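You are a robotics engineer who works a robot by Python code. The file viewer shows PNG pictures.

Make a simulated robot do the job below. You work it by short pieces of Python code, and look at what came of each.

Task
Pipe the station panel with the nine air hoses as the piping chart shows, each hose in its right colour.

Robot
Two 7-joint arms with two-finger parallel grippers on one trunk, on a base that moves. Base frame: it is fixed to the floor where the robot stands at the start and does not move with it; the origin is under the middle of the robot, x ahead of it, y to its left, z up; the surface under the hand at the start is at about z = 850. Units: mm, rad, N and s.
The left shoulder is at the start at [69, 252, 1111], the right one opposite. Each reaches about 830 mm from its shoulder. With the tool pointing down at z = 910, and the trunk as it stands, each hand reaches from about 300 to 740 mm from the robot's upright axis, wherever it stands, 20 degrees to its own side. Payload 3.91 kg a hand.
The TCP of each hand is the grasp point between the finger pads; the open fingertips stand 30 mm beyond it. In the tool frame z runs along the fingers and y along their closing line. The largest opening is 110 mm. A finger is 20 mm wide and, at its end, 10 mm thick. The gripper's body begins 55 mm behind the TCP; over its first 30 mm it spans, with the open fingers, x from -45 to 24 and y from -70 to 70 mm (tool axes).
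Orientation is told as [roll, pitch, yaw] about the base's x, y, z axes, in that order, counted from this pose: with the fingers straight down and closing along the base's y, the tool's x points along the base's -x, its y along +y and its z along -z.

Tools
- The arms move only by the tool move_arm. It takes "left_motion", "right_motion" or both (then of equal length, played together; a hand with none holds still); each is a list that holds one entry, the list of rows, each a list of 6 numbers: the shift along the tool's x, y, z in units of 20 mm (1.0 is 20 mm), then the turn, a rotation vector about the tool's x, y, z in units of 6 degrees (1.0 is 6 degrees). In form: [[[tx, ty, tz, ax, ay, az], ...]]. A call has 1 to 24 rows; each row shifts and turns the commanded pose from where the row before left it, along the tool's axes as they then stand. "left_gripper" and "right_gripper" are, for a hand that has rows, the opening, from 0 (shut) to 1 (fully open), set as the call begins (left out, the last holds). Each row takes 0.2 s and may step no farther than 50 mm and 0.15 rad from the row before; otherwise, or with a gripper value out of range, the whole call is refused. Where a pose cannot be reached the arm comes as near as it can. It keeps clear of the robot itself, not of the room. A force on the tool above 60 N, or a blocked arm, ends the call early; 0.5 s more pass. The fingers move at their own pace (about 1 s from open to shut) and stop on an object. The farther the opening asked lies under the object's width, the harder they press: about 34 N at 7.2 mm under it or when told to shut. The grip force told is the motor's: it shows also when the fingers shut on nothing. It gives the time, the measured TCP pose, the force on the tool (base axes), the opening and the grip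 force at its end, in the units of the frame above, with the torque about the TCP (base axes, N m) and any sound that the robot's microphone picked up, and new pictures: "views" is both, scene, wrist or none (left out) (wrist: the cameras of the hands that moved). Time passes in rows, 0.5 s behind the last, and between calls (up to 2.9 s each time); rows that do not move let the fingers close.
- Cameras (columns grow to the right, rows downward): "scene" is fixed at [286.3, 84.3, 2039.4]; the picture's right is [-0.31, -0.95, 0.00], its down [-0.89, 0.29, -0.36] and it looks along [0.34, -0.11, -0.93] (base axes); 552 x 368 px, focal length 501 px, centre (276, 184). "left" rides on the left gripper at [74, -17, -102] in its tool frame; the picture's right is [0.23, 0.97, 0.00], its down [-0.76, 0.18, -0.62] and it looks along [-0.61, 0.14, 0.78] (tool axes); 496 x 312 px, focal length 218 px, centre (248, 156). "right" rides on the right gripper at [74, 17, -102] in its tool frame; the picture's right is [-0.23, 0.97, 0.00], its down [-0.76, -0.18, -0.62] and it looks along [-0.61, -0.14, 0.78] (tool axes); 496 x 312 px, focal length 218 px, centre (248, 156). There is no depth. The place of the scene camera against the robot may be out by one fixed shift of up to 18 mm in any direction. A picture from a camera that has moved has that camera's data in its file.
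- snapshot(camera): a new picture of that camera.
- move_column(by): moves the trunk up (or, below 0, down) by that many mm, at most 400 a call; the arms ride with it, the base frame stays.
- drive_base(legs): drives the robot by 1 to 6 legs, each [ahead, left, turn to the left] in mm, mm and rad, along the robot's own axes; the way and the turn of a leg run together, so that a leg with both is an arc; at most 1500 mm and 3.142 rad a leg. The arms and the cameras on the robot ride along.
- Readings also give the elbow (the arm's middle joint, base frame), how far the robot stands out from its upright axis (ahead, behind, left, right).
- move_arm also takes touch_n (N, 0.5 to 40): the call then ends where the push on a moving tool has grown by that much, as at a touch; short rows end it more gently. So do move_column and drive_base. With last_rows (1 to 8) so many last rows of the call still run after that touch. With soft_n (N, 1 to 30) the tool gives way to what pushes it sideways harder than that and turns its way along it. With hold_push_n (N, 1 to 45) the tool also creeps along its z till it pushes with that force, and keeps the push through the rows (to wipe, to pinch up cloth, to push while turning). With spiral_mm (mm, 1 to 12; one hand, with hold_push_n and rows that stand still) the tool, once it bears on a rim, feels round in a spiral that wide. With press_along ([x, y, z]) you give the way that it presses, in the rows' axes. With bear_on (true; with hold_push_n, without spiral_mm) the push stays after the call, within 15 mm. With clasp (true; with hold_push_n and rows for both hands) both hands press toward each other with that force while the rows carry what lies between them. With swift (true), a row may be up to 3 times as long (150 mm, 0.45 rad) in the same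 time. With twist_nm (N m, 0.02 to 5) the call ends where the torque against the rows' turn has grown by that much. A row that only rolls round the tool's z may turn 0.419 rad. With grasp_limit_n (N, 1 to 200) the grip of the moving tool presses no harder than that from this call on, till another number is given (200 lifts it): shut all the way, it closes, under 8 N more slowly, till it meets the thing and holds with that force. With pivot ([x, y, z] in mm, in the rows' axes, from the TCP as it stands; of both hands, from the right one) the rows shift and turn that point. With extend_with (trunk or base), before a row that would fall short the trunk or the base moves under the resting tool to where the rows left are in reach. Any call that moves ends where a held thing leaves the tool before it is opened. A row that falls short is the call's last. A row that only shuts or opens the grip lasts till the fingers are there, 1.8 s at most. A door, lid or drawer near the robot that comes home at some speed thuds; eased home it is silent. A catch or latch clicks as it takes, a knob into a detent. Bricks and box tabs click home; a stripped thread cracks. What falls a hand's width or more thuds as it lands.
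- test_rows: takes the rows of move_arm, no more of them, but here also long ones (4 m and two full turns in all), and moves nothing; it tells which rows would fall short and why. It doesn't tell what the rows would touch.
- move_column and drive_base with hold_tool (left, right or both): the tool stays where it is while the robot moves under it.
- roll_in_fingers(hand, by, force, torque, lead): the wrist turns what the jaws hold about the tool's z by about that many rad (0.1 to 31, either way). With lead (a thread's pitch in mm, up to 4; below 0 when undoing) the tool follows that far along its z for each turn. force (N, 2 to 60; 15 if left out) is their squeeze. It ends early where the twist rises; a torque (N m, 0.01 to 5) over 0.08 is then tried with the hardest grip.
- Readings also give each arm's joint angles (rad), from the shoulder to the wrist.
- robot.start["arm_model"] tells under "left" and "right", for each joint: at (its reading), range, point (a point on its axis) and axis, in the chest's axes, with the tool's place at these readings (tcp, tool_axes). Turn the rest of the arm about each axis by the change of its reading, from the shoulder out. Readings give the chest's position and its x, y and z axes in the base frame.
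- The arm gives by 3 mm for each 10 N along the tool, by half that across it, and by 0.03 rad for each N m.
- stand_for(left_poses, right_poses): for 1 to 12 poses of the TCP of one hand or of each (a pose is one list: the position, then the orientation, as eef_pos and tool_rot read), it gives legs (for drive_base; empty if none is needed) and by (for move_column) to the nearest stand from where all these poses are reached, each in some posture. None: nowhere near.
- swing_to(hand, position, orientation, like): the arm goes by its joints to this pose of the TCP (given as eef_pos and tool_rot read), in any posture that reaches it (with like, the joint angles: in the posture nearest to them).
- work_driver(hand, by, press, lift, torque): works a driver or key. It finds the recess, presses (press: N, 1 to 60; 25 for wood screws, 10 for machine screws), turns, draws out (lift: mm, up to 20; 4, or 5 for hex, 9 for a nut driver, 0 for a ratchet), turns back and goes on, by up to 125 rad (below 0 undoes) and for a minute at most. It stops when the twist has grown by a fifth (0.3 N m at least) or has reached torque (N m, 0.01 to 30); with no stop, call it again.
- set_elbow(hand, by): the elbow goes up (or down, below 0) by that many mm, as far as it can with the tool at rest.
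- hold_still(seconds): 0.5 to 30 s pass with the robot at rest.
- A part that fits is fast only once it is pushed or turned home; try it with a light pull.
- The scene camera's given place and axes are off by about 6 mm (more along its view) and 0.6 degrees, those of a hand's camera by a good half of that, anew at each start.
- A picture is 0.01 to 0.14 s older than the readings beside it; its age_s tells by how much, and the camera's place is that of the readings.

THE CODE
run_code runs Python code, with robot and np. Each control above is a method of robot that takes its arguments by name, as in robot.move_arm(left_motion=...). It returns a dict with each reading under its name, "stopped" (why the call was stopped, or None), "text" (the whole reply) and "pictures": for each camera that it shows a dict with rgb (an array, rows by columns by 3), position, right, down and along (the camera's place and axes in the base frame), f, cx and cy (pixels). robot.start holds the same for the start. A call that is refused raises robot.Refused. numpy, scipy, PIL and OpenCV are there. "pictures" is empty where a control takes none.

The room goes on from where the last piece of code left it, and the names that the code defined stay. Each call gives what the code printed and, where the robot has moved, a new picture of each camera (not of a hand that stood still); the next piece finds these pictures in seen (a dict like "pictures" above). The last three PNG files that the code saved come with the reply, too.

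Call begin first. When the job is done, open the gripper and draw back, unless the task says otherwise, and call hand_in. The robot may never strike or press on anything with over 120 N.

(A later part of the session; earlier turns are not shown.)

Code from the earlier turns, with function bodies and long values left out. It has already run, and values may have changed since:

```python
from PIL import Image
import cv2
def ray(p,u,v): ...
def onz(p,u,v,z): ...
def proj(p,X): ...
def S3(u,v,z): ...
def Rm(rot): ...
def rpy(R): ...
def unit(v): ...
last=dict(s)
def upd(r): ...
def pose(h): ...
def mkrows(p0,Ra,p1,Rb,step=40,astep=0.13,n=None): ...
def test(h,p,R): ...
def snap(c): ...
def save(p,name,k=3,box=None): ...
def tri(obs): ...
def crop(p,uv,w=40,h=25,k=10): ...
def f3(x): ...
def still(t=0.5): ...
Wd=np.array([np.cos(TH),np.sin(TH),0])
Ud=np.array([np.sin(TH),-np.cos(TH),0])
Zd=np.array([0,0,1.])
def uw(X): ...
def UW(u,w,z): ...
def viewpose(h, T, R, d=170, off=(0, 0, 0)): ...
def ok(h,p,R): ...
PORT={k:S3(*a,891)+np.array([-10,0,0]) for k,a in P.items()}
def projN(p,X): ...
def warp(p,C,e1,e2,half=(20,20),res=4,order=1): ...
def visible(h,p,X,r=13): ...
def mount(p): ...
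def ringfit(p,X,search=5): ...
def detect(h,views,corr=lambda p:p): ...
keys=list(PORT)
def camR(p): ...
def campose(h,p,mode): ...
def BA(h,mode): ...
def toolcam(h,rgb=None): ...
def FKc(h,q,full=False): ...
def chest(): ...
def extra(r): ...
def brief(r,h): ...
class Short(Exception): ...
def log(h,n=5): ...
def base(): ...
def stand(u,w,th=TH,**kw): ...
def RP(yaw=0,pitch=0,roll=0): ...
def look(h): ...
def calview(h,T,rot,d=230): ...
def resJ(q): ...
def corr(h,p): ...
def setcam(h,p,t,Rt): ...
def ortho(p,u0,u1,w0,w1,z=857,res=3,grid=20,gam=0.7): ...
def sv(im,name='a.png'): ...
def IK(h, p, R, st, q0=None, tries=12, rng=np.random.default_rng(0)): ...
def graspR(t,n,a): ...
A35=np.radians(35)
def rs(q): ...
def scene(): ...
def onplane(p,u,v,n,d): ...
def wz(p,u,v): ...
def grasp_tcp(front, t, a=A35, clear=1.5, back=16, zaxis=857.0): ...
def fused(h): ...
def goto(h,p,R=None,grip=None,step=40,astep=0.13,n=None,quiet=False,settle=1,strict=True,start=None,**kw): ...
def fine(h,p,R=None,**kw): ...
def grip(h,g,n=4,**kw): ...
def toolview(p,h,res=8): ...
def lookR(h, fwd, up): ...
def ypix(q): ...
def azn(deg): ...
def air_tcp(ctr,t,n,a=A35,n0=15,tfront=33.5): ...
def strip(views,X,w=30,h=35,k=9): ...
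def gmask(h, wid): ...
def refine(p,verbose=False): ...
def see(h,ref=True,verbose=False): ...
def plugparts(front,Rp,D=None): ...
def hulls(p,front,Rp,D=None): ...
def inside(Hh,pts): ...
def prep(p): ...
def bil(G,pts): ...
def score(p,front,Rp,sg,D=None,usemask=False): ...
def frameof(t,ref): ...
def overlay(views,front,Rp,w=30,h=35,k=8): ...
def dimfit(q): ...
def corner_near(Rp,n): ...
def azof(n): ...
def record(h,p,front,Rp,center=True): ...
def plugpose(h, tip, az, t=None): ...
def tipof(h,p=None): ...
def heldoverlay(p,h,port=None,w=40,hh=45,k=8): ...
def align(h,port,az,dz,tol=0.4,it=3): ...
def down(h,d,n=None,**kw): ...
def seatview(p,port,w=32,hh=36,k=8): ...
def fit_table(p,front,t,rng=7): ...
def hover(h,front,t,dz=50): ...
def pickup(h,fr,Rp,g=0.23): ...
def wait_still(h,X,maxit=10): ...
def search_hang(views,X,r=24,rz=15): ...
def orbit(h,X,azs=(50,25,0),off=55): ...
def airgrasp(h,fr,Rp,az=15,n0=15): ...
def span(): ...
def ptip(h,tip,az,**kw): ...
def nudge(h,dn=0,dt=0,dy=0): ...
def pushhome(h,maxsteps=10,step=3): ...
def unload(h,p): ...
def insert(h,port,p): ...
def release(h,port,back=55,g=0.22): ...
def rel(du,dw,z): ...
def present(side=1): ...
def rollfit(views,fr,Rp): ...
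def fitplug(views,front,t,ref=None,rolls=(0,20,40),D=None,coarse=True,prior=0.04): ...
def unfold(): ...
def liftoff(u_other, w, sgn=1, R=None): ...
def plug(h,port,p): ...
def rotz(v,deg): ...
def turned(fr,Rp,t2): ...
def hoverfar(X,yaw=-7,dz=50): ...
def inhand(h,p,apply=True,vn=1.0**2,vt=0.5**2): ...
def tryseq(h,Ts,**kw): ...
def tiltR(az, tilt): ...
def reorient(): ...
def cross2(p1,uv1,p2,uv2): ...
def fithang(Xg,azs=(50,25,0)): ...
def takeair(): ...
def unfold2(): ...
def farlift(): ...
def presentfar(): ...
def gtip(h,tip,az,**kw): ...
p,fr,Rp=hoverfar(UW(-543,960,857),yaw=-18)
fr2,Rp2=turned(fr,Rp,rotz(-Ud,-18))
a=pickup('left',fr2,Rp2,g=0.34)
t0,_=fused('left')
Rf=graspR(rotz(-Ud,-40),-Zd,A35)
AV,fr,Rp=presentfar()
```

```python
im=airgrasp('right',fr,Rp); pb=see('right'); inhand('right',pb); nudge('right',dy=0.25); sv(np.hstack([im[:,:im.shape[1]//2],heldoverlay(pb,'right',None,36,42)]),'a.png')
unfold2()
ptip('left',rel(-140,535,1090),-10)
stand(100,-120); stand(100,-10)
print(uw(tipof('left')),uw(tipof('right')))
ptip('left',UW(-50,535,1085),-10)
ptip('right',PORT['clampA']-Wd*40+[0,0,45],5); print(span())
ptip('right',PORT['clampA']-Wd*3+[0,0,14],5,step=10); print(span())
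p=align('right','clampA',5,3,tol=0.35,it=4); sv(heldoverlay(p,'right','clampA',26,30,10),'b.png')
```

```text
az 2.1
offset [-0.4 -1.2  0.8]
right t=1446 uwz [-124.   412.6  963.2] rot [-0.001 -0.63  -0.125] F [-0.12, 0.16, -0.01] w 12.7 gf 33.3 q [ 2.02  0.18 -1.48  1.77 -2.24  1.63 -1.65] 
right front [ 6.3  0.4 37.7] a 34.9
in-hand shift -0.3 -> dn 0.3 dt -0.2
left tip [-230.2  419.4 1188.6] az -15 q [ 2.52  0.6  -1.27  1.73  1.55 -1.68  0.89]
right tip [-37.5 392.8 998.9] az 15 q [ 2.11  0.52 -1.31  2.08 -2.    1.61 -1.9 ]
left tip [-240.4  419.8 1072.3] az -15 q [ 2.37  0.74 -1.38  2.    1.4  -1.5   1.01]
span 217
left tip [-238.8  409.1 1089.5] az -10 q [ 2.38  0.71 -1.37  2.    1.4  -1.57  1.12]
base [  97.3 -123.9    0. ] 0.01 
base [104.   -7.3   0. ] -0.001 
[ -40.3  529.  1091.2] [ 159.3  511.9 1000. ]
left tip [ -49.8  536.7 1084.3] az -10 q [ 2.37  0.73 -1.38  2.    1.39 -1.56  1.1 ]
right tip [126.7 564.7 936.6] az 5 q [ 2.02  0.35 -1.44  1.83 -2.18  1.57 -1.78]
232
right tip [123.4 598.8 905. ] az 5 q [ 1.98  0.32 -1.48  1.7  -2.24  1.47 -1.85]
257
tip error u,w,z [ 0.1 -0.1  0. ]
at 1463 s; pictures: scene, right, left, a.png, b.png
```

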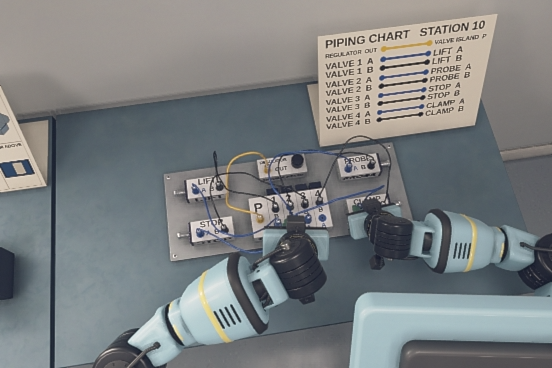

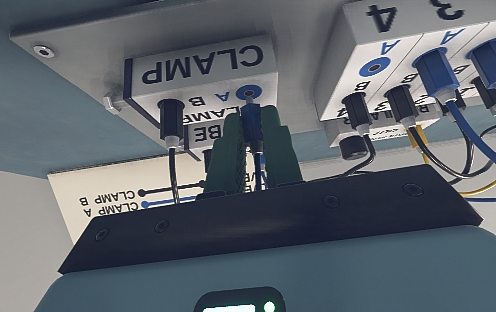

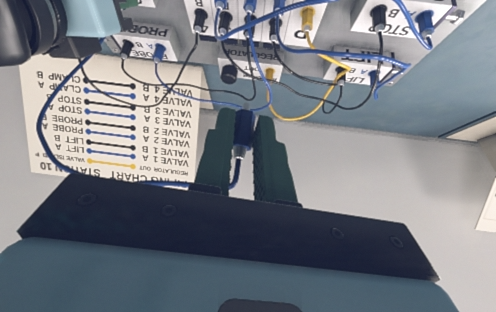

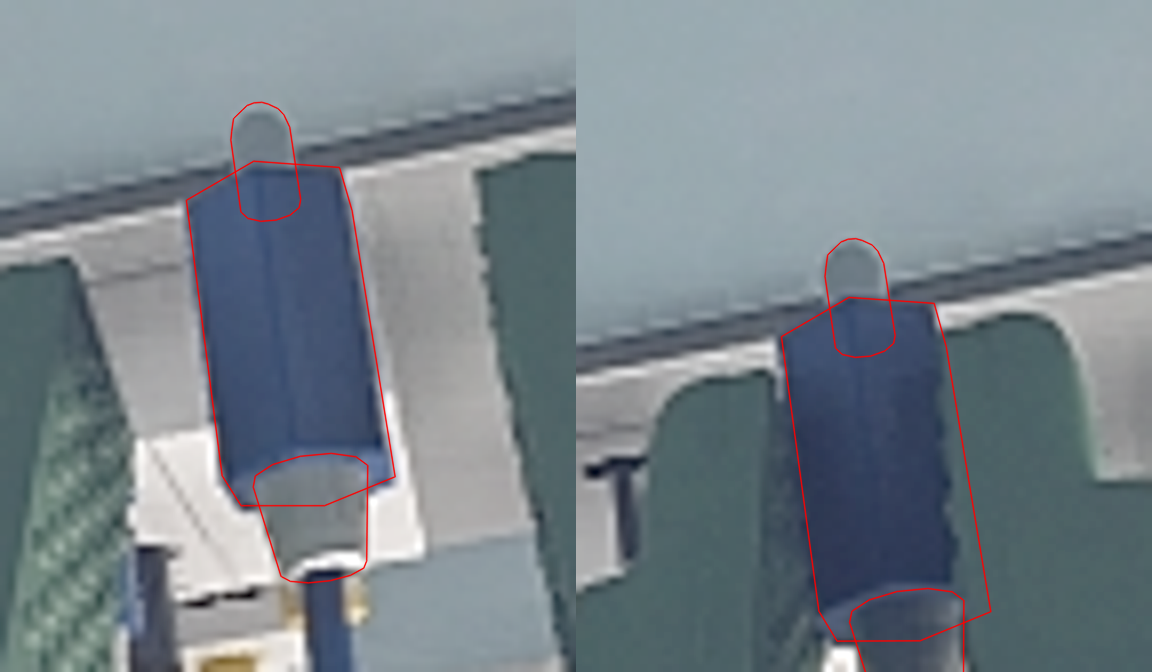

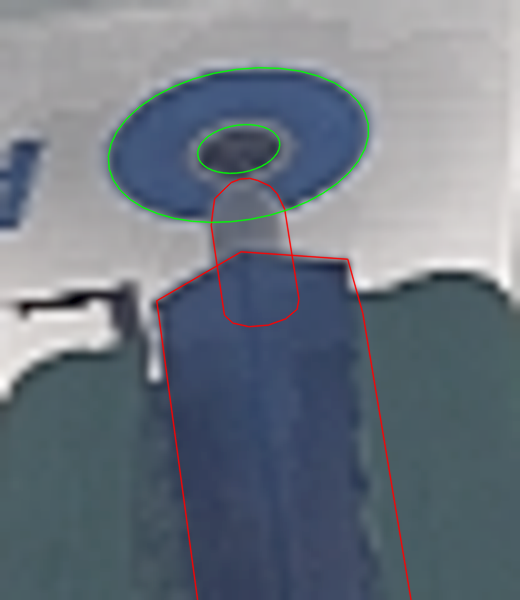

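```python
a=plug('right','clampA',p); sv(a)
goto('right',UW(170,480,990),step=10,quiet=True,touch_n=3)
tryseq('right',[(rel(350,470,1060),graspR(-Zd,azn(10),A35))],quiet=True)
gtip('left',UW(45,545,1060),14)
gtip('left',UW(46,565,950),14)
gtip('left',PORT['4A']-Wd*3+[0,0,14],14)
p=align('left','4A',14,3,tol=0.4,it=4); sv(heldoverlay(p,'left','4A',26,30,10),'b.png')
```

```text
d 5.741219036663892 tip [125.4 603.8 890.8] F [-0.4  2.9  1.6] w 12.7 []
  d 3 tip [125.3 604.  888.7] F [-0.9  2.5  2.6] w 12.6 []
  d 3 tip [125.4 603.9 887.2] F [0.6 2.5 6.5] w 12.6 []
  d 3 tip [125.3 604.2 886.2] F [-1.4  2.7  8.9] w 12.6 []
  d 3 tip [125.5 604.  885.5] F [-1.   2.8 11.7] w 12.6 []
  d 3 tip [125.6 603.8 881.8] F [-1.3  3.1 11.2] w 12.6 ['heard: snap']
  d -3.9015 tip [125.3 604.2 881.5] F [-1.9  3.7  3.7] w 12.6 []
  d -0.5445 tip [125.1 604.5 881.3] F [-2.   3.4  1.9] w 12.6 []
clampA snap
left tip [  46.4  542.5 1057.8] az 14 q [ 2.38  0.3  -1.48  1.78  1.29 -1.76  1.66]
left tip [ 46.1 565.3 951.3] az 14 q [ 2.21  0.31 -1.63  1.8   1.1  -1.62  1.72]
left tip [ 37.1 597.  906.5] az 14 q [ 2.13  0.31 -1.67  1.7   1.   -1.53  1.67]
tip error u,w,z [ 0.3  0.2 -0.4]
at 1500 s; pictures: scene, right, left, a.png, b.png
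```

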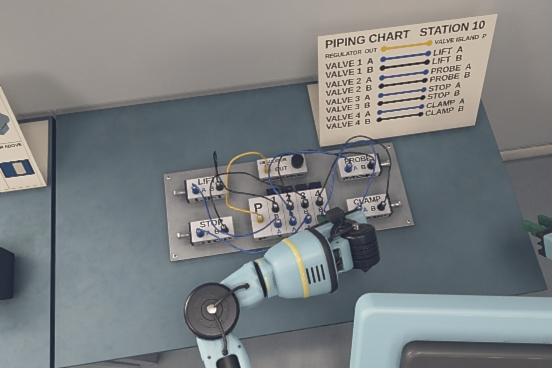

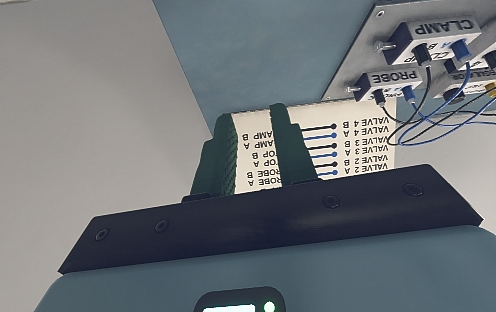

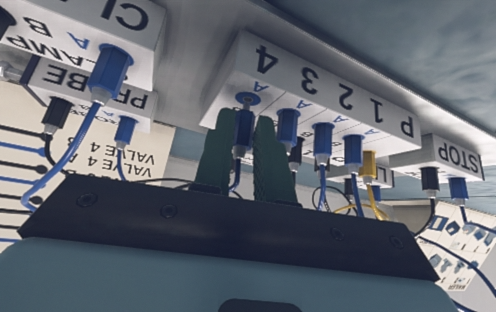

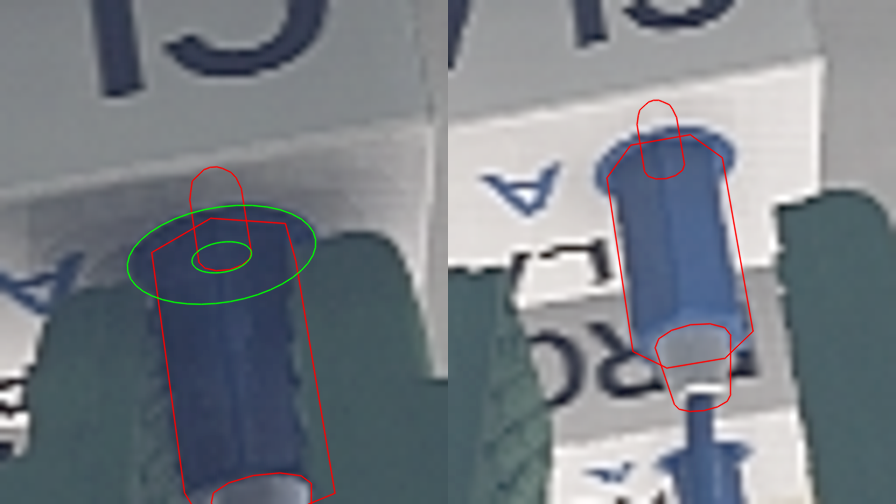

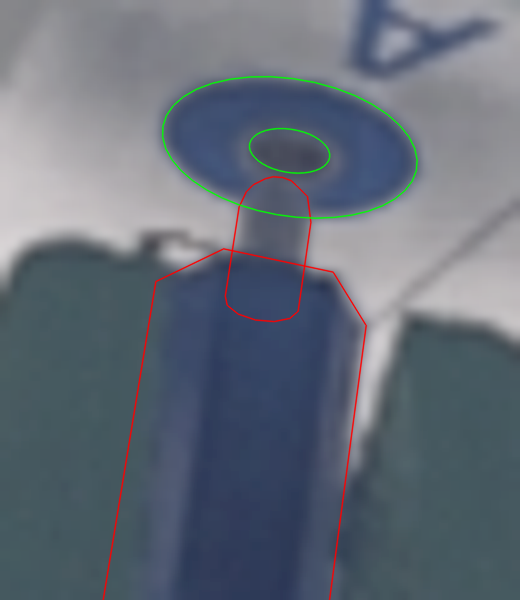

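```python
a=plug('left','4A',p); sv(a)
goto('left',UW(70,470,1000),step=10,quiet=True,touch_n=3)
stand(100,-110)
goto('left',rel(-330,470,1090),graspR(-Zd,azn(-10),A35),step=30,quiet=True)
still(3); save(scene(),'b.png',6,(160,120,420,280))
```

```text
d 5.341640535328452 tip [ 38.5 598.5 890.3] F [-0.9  0.6  1.5] w 14.2 []
  d 3 tip [ 37.5 598.3 888.2] F [-2.8  0.5  5.8] w 14.2 []
  d 3 tip [ 38.  598.2 887.4] F [-2.5  2.8  8.1] w 14.2 []
  d 3 tip [ 38.6 598.3 886.3] F [-1.7  1.2 11.4] w 14.2 []
  d 3 tip [ 39.1 598.4 882.2] F [-3.3  0.8  8.8] w 14.2 ['heard: snap']
  d 3 tip [ 38.6 598.8 882.1] F [-4.2  0.  14. ] w 14.2 []
  d -5.157000000000001 tip [ 38.8 598.8 882. ] F [-2.4  1.1  6.8] w 14.2 []
  d -1.9440000000000002 tip [ 38.4 599.1 882.5] F [-1.4  3.   3.4] w 14.2 []
4A snap
base [  93.8 -112.6    0. ] 0.005
at 1526 s; pictures: scene, right, left, a.png, b.png
```

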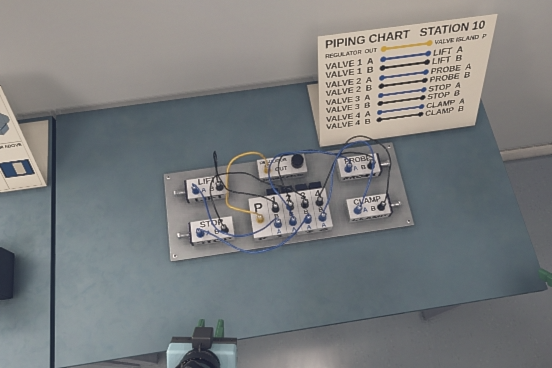

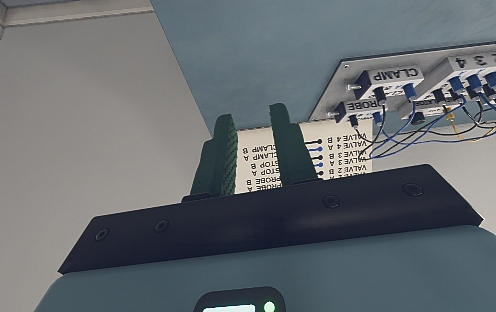

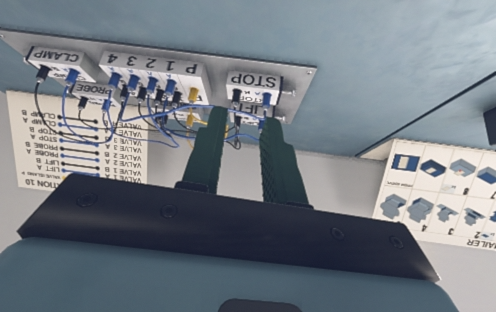

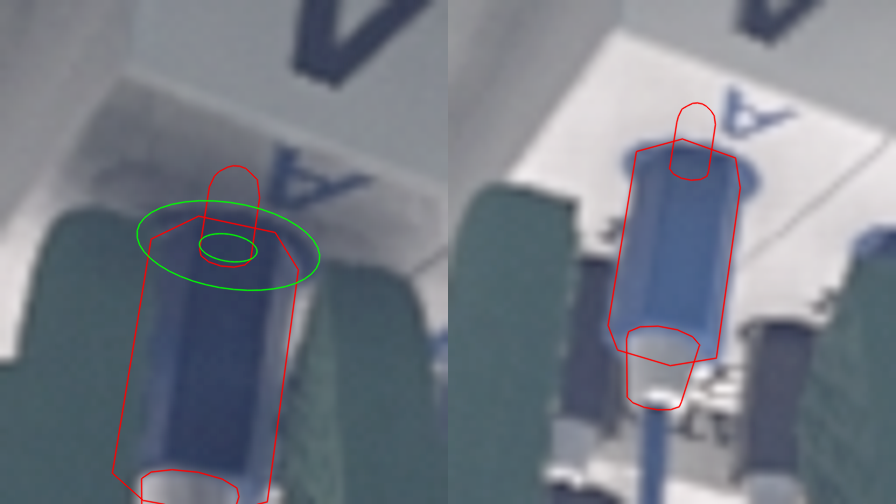

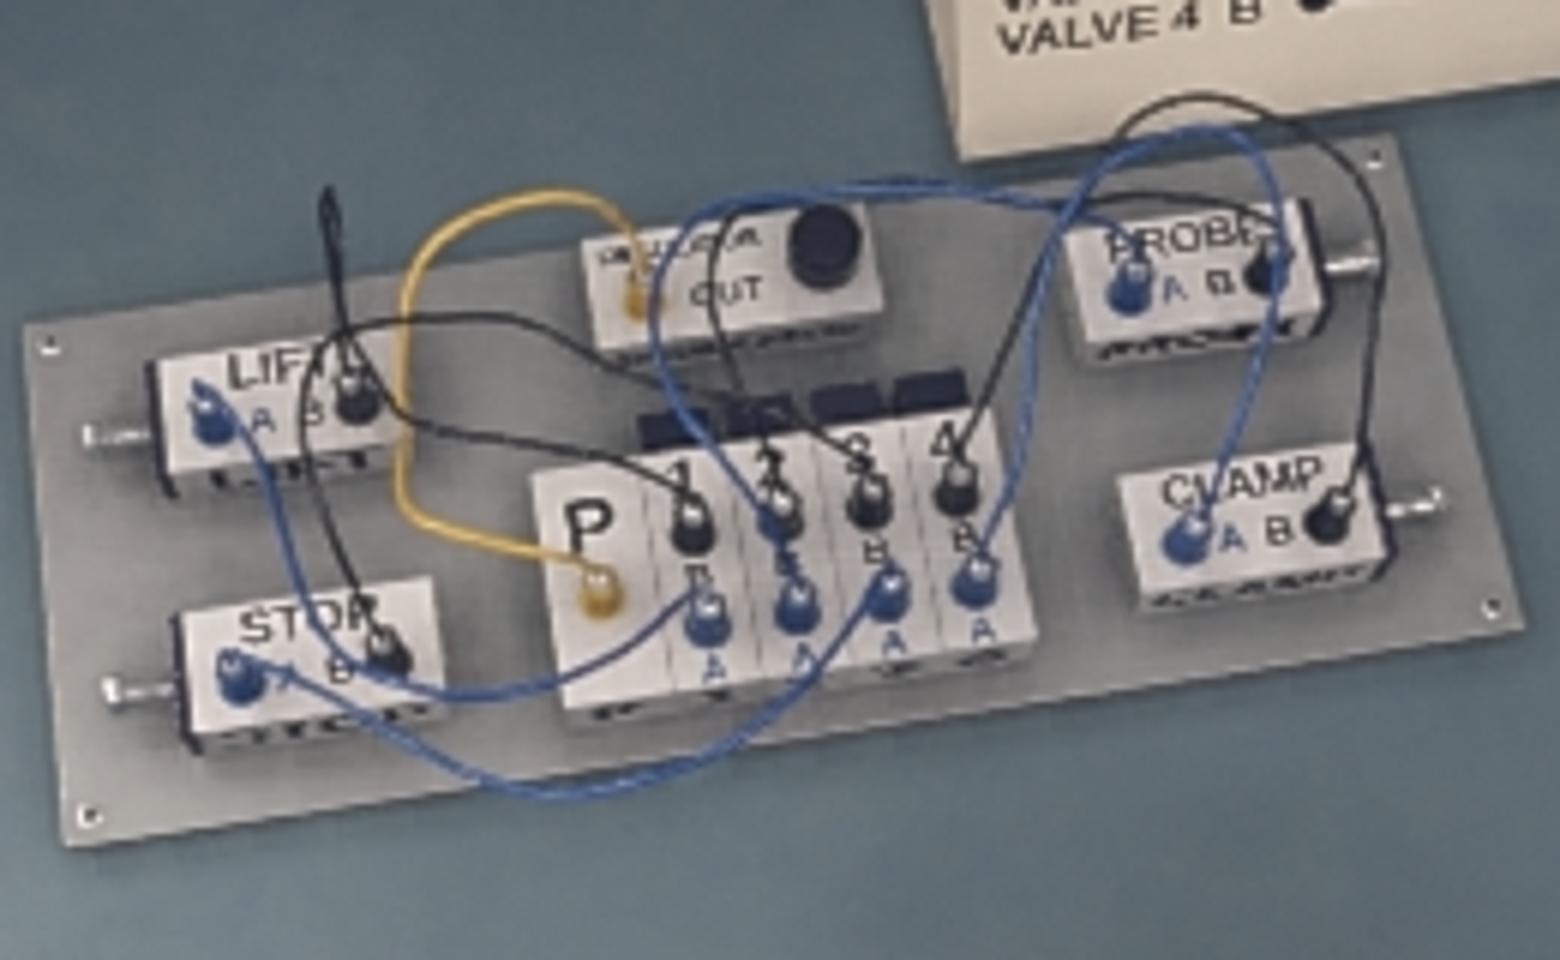

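```python
grip('left',1,n=3)
IV=[]
def insp(u,w,z,az):
    tryseq('right',[(UW(u,w,z),graspR(-Zd,azn(az),A35))],grip=1,quiet=True,settle=3,step=30); IV.append(see('right',ref=False))
insp(300,430,1040,20)
insp(250,470,975,25); insp(150,470,975,0); insp(100,455,975,25)
stand(-130,-112); insp(-20,440,975,0); insp(-120,430,975,10)
stand(-330,-112); insp(-230,440,975,0); insp(-310,450,975,-20)
tiles=[]
for k in keys:
    c=[]
    for p in IV:
        m=gmask('right',110); uv=projN(p,PORT[k]+np.array([[0,0,0],[0,0,34.]]))
        if uv.min()>8 and uv[:,0].max()<485 and uv[:,1].max()<300 and not m[uv[:,1].astype(int),uv[:,0].astype(int)].any():
            o=p['position']; d=unit((PORT[k]-o)[:2]); L=np.linalg.norm((PORT[k]-o)[:2])
            occ=any(j!=k and 0<(PORT[j]-o)[:2]@d<L and L-(PORT[j]-o)[:2]@d<110 and abs(np.cross(np.r_[d,0],np.r_[(PORT[j]-o)[:2],0])[2])<13 for j in keys)
            c.append((L+1000*occ,p))
    p=min(c,key=lambda x:x[0])[1]
    im=overlay([p],PORT[k],frameof(-Zd,Ud),15,20,8)[::-1,::-1].copy(); cv2.putText(im,k,(4,22),0,0.8,(0,160,0),2); tiles.append(im)
sv(np.vstack([np.hstack(tiles[i*6:i*6+6]) for i in range(3)]),'a.png')
Image.fromarray(IV[0]['rgb'][::-1,::-1]).resize((1488,936),Image.BICUBIC).save('b.png')
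```

```text
left t=1527 uwz [-235.2  356.2 1089.8] rot [ 0.003 -0.61  -0.336] F [0.08, 0.04, 0.06] w 110.2 gf 0.1 q [ 2.35  1.34 -1.4   2.23  1.48 -1.42  0.74] 
base [-129.8 -108.8    0. ] -0.003 
base [-327.6 -112.6    0. ] -0.008
at 1547 s; pictures: scene, right, left, a.png, b.png
```

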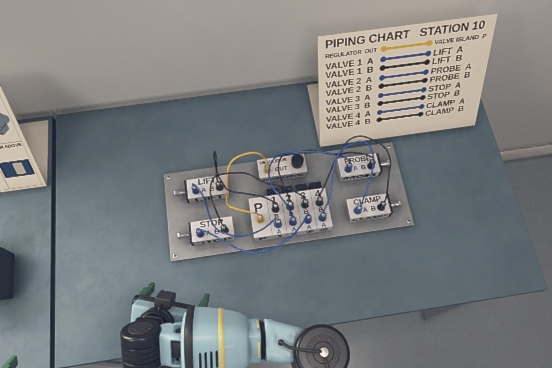

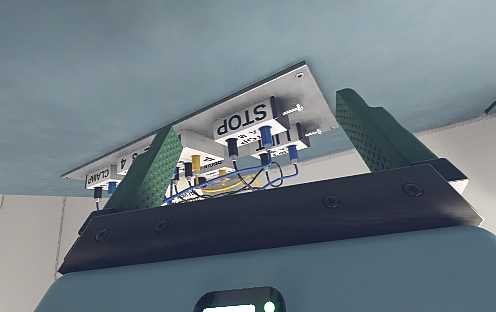

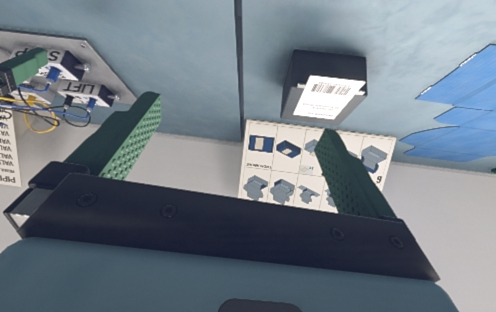

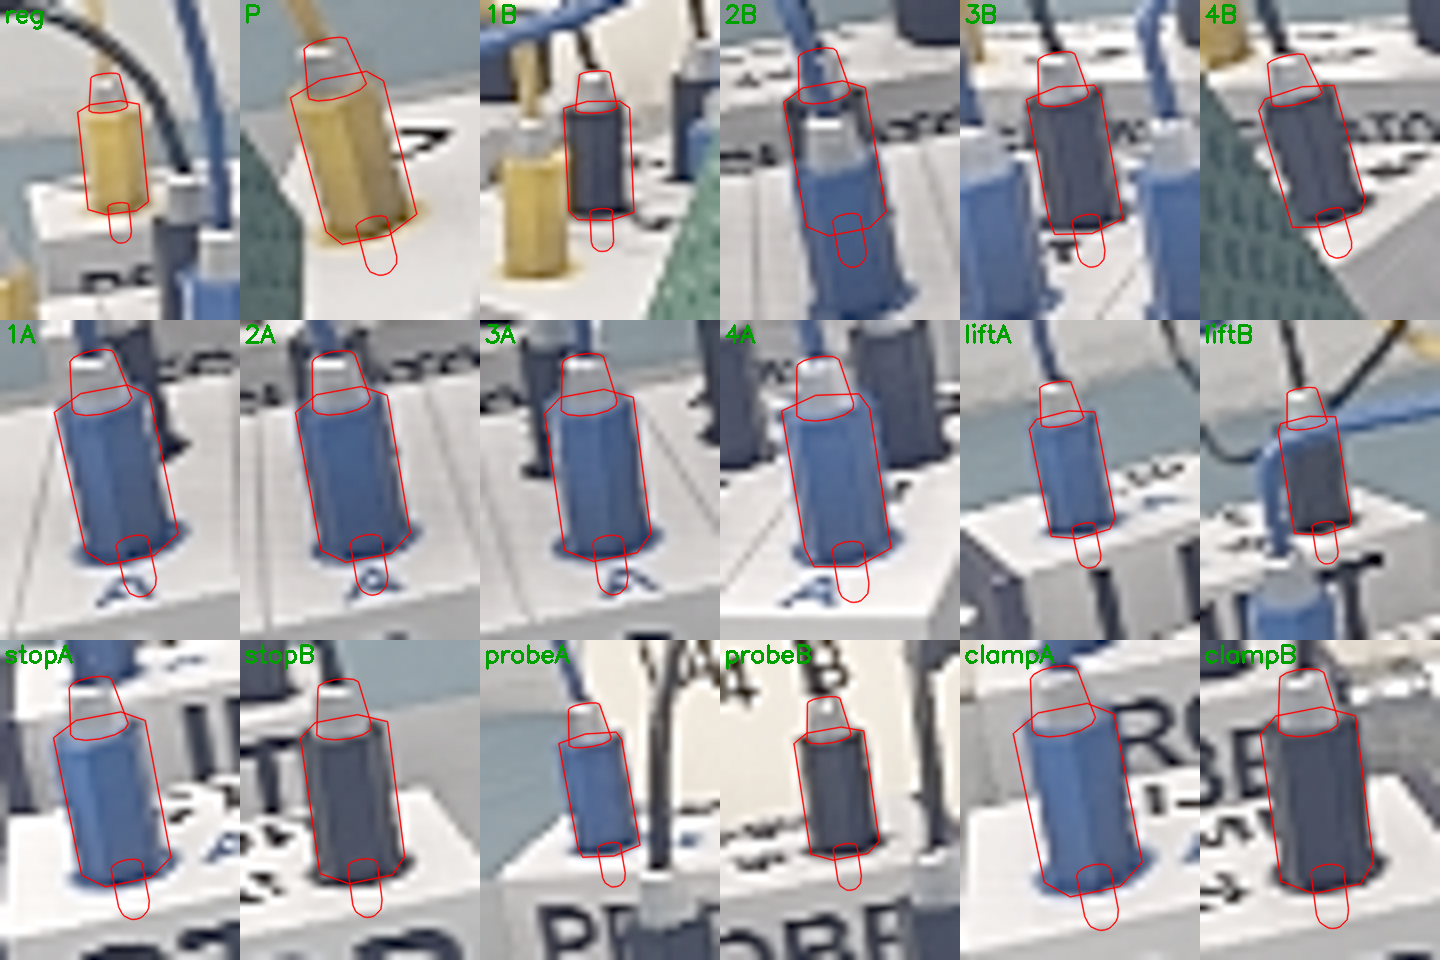

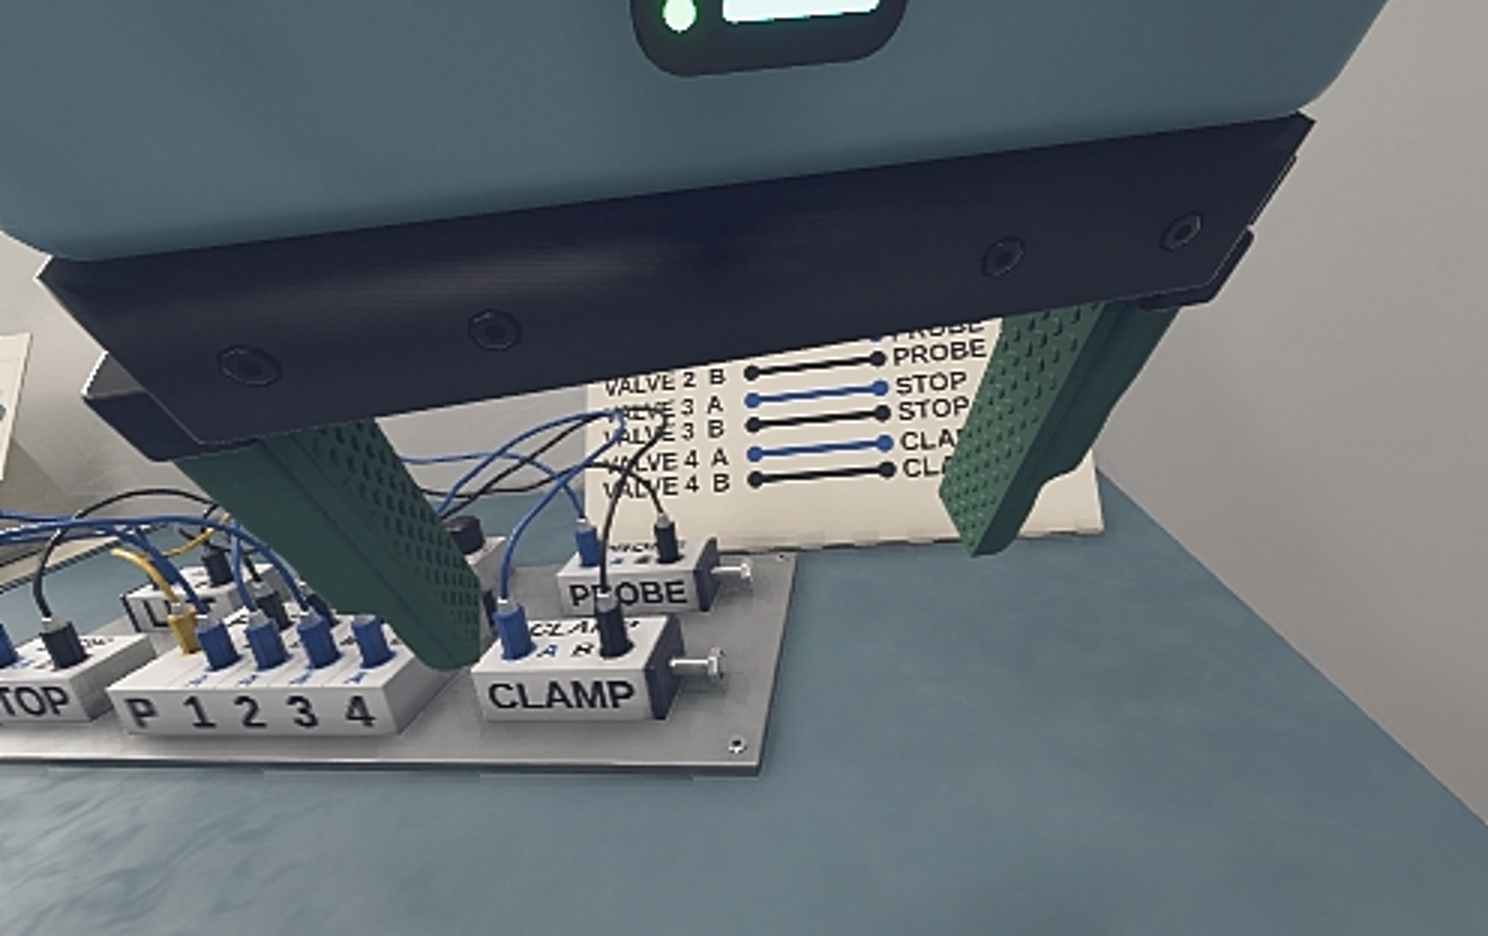

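```python
sv(np.hstack([overlay([p],PORT['2B'],frameof(-Zd,Ud),15,20,7)[::-1,::-1] for p in IV[1:7]]),'a.png')
tryseq('right',[(rel(250,470,1100),graspR(-Zd,azn(0),A35))],grip=1,quiet=True)
stand(-40,-170)
r=still(5); print(extra(r),last['left_gripper_width'],last['right_gripper_width'])
sc=scene(); save(sc,'b.png',3)
```

```text
base [ -37.3 -168.6    0. ] -0.001 
[] 110.2 110.0
at 1558 s; pictures: scene, right, left, a.png, b.png
```

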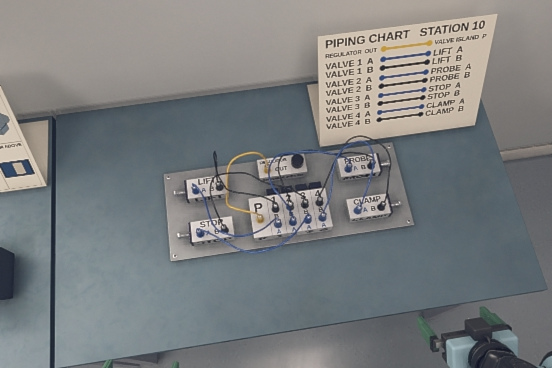

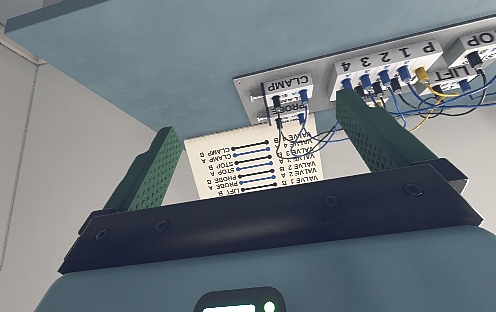

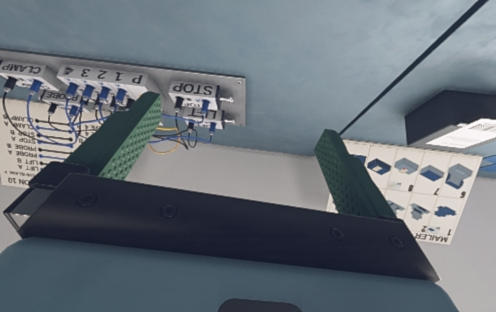

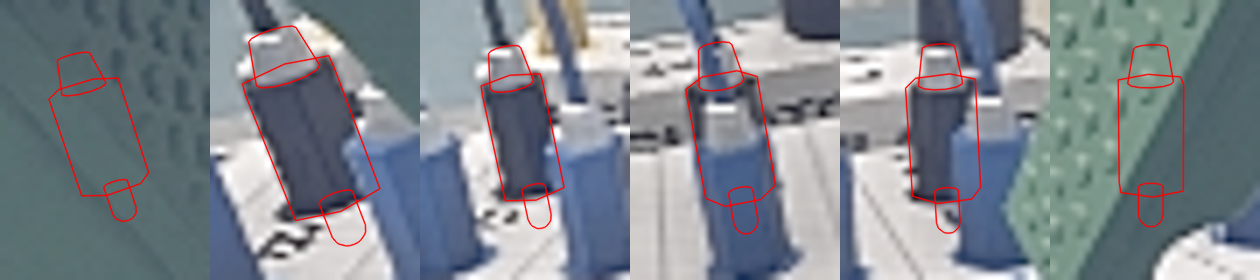

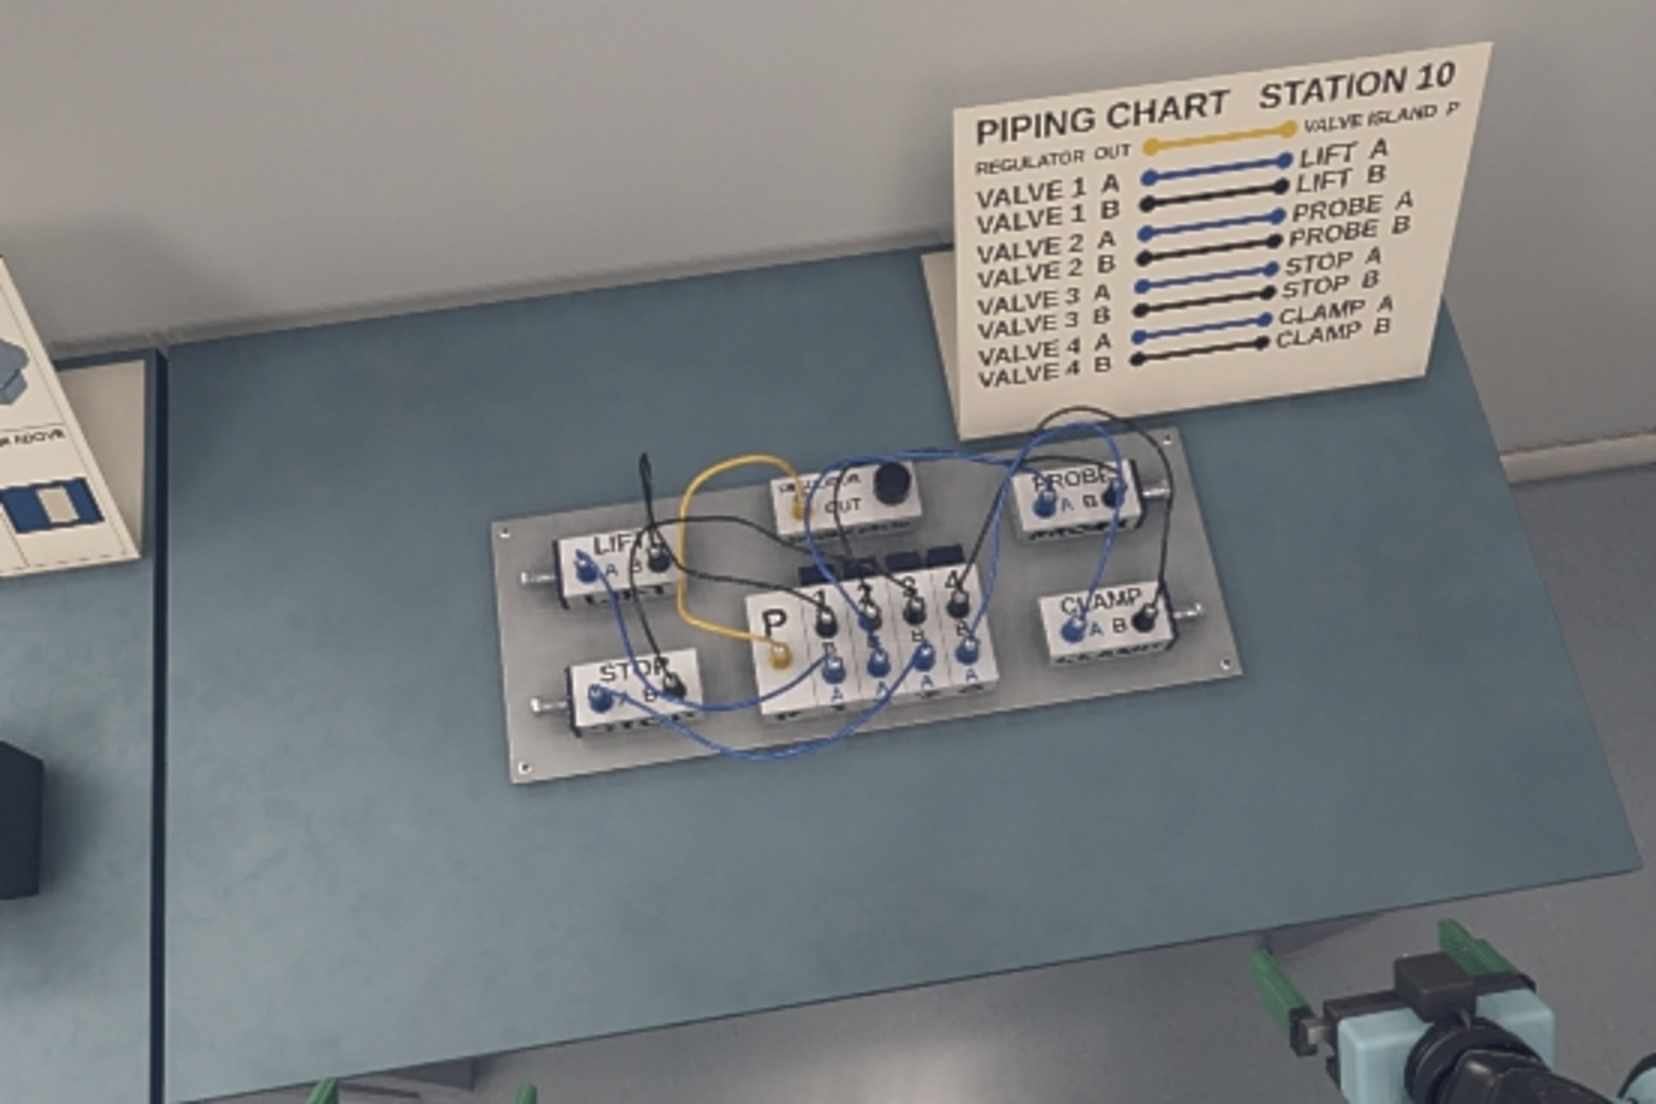

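Request:
hand_in()

```text
Handed in.
```

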